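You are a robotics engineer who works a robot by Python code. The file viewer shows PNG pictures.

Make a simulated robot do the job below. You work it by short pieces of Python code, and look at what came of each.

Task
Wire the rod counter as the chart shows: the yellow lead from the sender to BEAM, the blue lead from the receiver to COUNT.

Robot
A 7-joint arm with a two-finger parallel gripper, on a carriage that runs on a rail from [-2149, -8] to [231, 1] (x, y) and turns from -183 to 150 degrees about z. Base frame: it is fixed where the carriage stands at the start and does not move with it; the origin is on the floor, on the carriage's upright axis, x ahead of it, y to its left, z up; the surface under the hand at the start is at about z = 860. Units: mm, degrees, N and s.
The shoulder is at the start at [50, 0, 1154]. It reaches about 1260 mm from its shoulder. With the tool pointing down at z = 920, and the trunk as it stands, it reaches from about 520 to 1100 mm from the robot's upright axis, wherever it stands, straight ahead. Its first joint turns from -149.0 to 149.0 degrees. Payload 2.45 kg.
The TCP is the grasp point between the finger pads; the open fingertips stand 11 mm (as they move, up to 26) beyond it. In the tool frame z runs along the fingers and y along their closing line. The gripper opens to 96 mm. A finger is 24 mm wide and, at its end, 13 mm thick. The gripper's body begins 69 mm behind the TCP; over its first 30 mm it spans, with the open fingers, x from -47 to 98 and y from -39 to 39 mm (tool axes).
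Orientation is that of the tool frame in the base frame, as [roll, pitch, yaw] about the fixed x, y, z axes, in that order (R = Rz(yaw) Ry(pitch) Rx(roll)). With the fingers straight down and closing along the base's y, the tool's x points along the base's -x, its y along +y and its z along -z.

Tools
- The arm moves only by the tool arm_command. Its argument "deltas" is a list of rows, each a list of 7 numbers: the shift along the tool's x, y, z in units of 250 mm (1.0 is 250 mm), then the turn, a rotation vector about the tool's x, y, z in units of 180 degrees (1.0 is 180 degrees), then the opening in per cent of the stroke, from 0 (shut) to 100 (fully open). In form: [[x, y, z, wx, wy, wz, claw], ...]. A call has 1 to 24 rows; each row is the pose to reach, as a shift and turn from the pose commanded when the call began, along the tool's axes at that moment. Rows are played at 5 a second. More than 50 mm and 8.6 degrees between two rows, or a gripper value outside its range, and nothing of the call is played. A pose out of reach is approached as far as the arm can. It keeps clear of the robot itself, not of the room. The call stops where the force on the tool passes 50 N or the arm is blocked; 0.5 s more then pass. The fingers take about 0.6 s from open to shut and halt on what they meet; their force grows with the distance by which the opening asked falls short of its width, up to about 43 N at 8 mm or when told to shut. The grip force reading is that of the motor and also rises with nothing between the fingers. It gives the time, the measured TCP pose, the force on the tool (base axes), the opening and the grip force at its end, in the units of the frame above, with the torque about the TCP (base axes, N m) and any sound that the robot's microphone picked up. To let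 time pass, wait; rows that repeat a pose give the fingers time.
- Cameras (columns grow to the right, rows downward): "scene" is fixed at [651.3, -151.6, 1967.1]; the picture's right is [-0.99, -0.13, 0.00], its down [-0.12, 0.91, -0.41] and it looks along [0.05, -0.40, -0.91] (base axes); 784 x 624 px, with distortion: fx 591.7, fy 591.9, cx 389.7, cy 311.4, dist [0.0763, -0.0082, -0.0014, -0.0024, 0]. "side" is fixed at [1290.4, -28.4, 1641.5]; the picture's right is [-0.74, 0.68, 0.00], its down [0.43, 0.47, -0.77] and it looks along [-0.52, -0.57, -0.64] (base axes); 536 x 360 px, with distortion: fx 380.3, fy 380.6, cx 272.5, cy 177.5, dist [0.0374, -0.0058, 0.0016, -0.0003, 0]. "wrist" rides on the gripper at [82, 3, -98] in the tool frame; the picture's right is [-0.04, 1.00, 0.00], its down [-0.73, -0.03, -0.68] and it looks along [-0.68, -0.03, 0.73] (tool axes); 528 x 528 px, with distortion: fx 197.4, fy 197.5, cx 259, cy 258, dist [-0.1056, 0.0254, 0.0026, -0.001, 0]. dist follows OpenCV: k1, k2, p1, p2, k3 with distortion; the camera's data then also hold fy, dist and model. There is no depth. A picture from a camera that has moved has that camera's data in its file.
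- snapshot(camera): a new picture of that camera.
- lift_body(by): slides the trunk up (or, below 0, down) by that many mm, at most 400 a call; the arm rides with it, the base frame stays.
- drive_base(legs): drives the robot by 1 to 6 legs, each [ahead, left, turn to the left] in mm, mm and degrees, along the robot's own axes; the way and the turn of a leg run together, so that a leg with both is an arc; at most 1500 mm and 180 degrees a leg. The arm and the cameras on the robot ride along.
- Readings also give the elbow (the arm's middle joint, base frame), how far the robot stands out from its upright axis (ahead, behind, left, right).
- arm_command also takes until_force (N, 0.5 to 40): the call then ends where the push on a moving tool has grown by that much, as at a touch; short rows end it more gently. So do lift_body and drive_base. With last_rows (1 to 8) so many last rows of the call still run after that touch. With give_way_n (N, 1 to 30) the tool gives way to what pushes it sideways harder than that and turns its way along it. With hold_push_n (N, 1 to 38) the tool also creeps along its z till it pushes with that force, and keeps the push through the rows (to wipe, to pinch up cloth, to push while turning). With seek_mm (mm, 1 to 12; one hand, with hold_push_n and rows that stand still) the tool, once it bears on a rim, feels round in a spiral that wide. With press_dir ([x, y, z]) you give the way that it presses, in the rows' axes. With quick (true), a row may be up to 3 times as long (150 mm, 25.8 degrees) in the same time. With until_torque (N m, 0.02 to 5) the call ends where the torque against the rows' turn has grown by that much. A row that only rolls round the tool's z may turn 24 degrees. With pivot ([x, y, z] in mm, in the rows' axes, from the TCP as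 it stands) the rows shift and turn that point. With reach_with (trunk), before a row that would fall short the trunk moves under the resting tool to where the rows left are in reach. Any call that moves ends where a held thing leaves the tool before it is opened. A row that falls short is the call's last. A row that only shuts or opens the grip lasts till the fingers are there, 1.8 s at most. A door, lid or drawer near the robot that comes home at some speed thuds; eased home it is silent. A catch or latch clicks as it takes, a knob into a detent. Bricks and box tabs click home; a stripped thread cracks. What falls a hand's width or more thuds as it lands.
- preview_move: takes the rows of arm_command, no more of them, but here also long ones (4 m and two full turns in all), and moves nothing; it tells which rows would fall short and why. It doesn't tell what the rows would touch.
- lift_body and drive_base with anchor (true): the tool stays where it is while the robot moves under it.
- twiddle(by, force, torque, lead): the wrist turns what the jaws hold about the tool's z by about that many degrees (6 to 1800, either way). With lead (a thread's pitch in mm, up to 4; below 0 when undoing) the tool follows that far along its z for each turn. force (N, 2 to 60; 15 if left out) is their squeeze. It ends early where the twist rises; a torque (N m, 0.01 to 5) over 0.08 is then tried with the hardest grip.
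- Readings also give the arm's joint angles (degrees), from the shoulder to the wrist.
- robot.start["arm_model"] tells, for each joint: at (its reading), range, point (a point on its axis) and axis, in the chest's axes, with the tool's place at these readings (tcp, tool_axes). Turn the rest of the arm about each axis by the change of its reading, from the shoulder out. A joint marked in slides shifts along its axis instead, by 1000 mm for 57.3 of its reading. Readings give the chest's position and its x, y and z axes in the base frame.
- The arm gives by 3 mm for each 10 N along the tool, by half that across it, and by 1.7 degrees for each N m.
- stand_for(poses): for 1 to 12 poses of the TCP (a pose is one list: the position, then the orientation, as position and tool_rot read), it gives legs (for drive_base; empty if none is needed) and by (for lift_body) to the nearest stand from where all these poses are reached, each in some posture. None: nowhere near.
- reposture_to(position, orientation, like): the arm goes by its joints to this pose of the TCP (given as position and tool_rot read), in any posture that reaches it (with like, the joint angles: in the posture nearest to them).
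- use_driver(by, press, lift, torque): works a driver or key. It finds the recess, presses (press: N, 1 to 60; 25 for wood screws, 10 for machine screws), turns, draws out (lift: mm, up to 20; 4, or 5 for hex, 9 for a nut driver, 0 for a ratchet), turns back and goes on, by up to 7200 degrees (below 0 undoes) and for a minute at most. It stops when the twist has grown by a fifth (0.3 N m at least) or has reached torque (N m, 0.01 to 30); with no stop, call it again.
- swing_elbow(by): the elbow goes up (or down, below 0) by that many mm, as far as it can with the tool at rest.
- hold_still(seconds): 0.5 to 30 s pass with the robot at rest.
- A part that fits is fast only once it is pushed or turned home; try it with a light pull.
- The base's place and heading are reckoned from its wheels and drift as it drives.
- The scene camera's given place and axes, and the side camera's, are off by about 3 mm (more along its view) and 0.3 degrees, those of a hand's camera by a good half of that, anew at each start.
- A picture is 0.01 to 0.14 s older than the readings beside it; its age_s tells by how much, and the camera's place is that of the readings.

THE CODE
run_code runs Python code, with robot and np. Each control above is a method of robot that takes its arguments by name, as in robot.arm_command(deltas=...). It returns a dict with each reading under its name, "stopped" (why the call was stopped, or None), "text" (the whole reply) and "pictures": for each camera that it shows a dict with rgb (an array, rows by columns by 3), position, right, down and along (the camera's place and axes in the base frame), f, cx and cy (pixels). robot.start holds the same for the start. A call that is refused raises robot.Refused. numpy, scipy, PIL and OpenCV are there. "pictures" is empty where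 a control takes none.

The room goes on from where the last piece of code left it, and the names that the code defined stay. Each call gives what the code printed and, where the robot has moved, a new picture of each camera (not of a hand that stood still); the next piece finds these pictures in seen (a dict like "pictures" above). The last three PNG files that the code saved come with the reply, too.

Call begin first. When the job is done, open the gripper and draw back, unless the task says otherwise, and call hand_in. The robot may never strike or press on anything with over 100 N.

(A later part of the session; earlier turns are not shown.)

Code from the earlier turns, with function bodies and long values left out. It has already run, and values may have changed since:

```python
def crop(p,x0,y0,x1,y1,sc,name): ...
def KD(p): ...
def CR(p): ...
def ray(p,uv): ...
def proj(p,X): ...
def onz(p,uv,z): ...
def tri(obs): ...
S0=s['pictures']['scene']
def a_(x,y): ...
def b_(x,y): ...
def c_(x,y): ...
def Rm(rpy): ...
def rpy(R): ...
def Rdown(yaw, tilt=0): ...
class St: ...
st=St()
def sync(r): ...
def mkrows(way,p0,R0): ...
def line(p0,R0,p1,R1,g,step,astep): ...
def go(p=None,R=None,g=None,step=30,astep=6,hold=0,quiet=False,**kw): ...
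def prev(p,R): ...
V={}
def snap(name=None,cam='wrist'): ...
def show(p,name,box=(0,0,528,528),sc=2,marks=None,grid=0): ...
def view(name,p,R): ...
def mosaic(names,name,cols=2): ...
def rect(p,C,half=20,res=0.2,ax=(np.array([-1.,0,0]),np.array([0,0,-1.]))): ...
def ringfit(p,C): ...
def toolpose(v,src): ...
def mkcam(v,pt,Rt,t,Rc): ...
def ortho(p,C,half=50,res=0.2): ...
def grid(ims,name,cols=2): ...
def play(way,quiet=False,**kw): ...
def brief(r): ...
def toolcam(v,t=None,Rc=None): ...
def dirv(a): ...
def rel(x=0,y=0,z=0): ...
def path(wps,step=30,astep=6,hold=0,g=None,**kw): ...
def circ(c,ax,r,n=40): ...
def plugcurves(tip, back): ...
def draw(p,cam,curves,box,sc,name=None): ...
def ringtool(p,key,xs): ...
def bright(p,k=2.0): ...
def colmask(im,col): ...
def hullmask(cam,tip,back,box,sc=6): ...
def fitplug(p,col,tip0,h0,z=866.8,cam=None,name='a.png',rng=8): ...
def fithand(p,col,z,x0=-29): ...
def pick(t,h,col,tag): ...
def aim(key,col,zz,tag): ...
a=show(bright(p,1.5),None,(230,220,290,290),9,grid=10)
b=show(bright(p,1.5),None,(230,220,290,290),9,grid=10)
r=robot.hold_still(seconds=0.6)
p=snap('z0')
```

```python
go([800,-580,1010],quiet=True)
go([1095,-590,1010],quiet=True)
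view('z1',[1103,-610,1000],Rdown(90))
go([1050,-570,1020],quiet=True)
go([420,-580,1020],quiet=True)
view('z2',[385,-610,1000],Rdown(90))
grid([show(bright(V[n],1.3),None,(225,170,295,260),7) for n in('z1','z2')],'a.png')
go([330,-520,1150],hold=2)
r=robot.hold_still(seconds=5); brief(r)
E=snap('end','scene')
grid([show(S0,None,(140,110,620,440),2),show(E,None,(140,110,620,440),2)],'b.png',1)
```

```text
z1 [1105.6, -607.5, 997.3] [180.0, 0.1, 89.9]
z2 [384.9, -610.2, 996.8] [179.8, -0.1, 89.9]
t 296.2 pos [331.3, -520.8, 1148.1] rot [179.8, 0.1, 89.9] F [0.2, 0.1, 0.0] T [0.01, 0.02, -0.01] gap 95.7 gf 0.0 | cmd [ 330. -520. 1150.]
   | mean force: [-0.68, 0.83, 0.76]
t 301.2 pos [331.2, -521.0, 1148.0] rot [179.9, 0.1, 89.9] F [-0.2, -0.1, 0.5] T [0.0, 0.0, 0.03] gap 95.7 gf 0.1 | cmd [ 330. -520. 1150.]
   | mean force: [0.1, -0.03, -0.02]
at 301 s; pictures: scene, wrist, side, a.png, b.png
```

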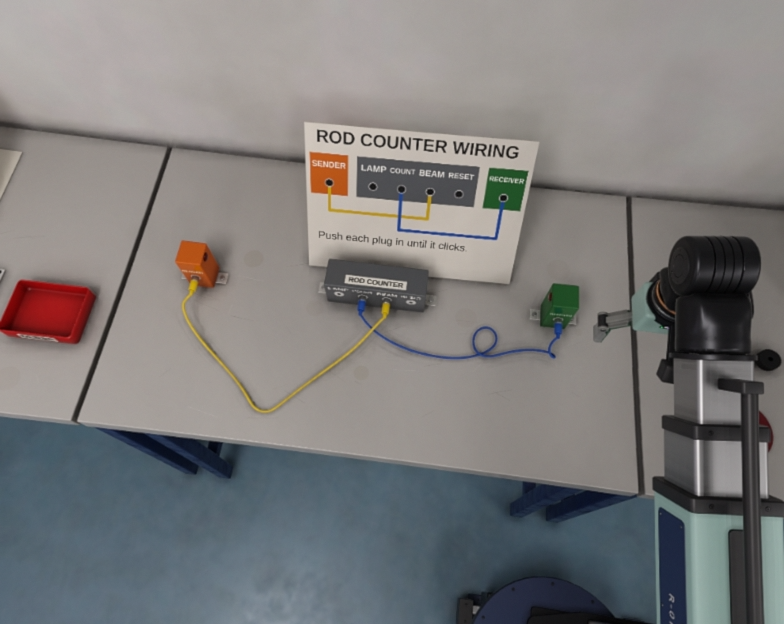

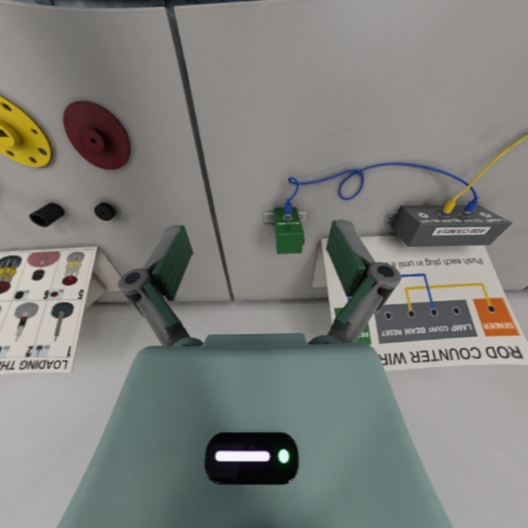

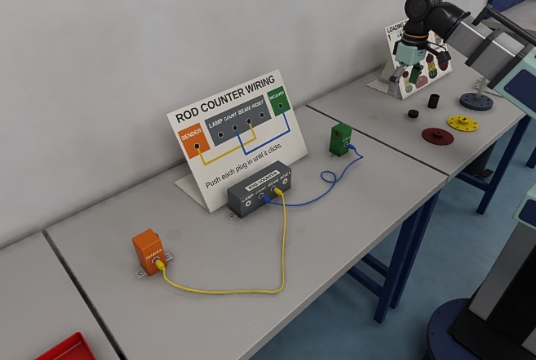

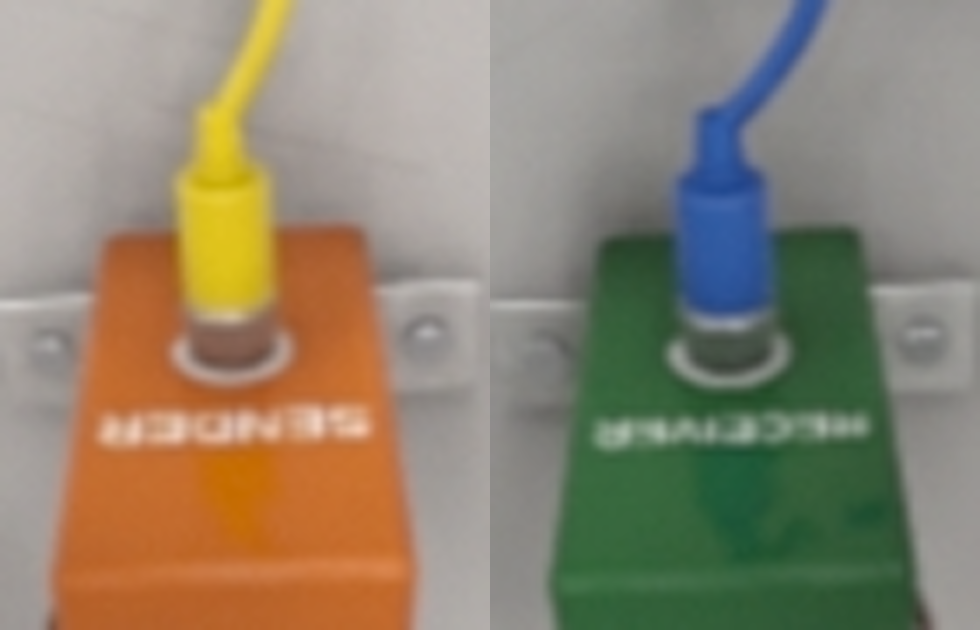

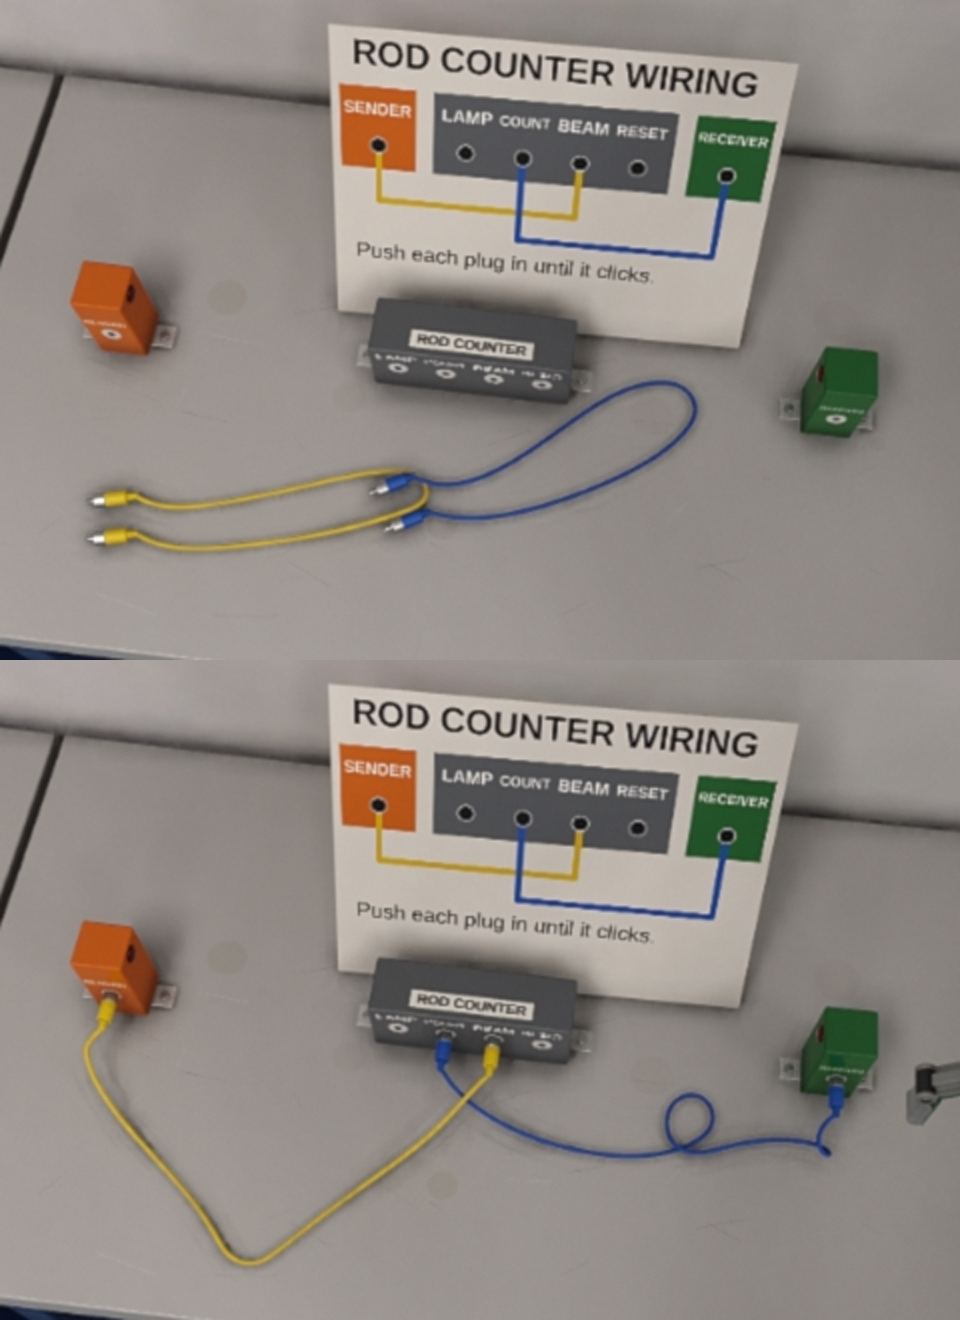

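Request:
hand_in()

```text
Handed in.
```

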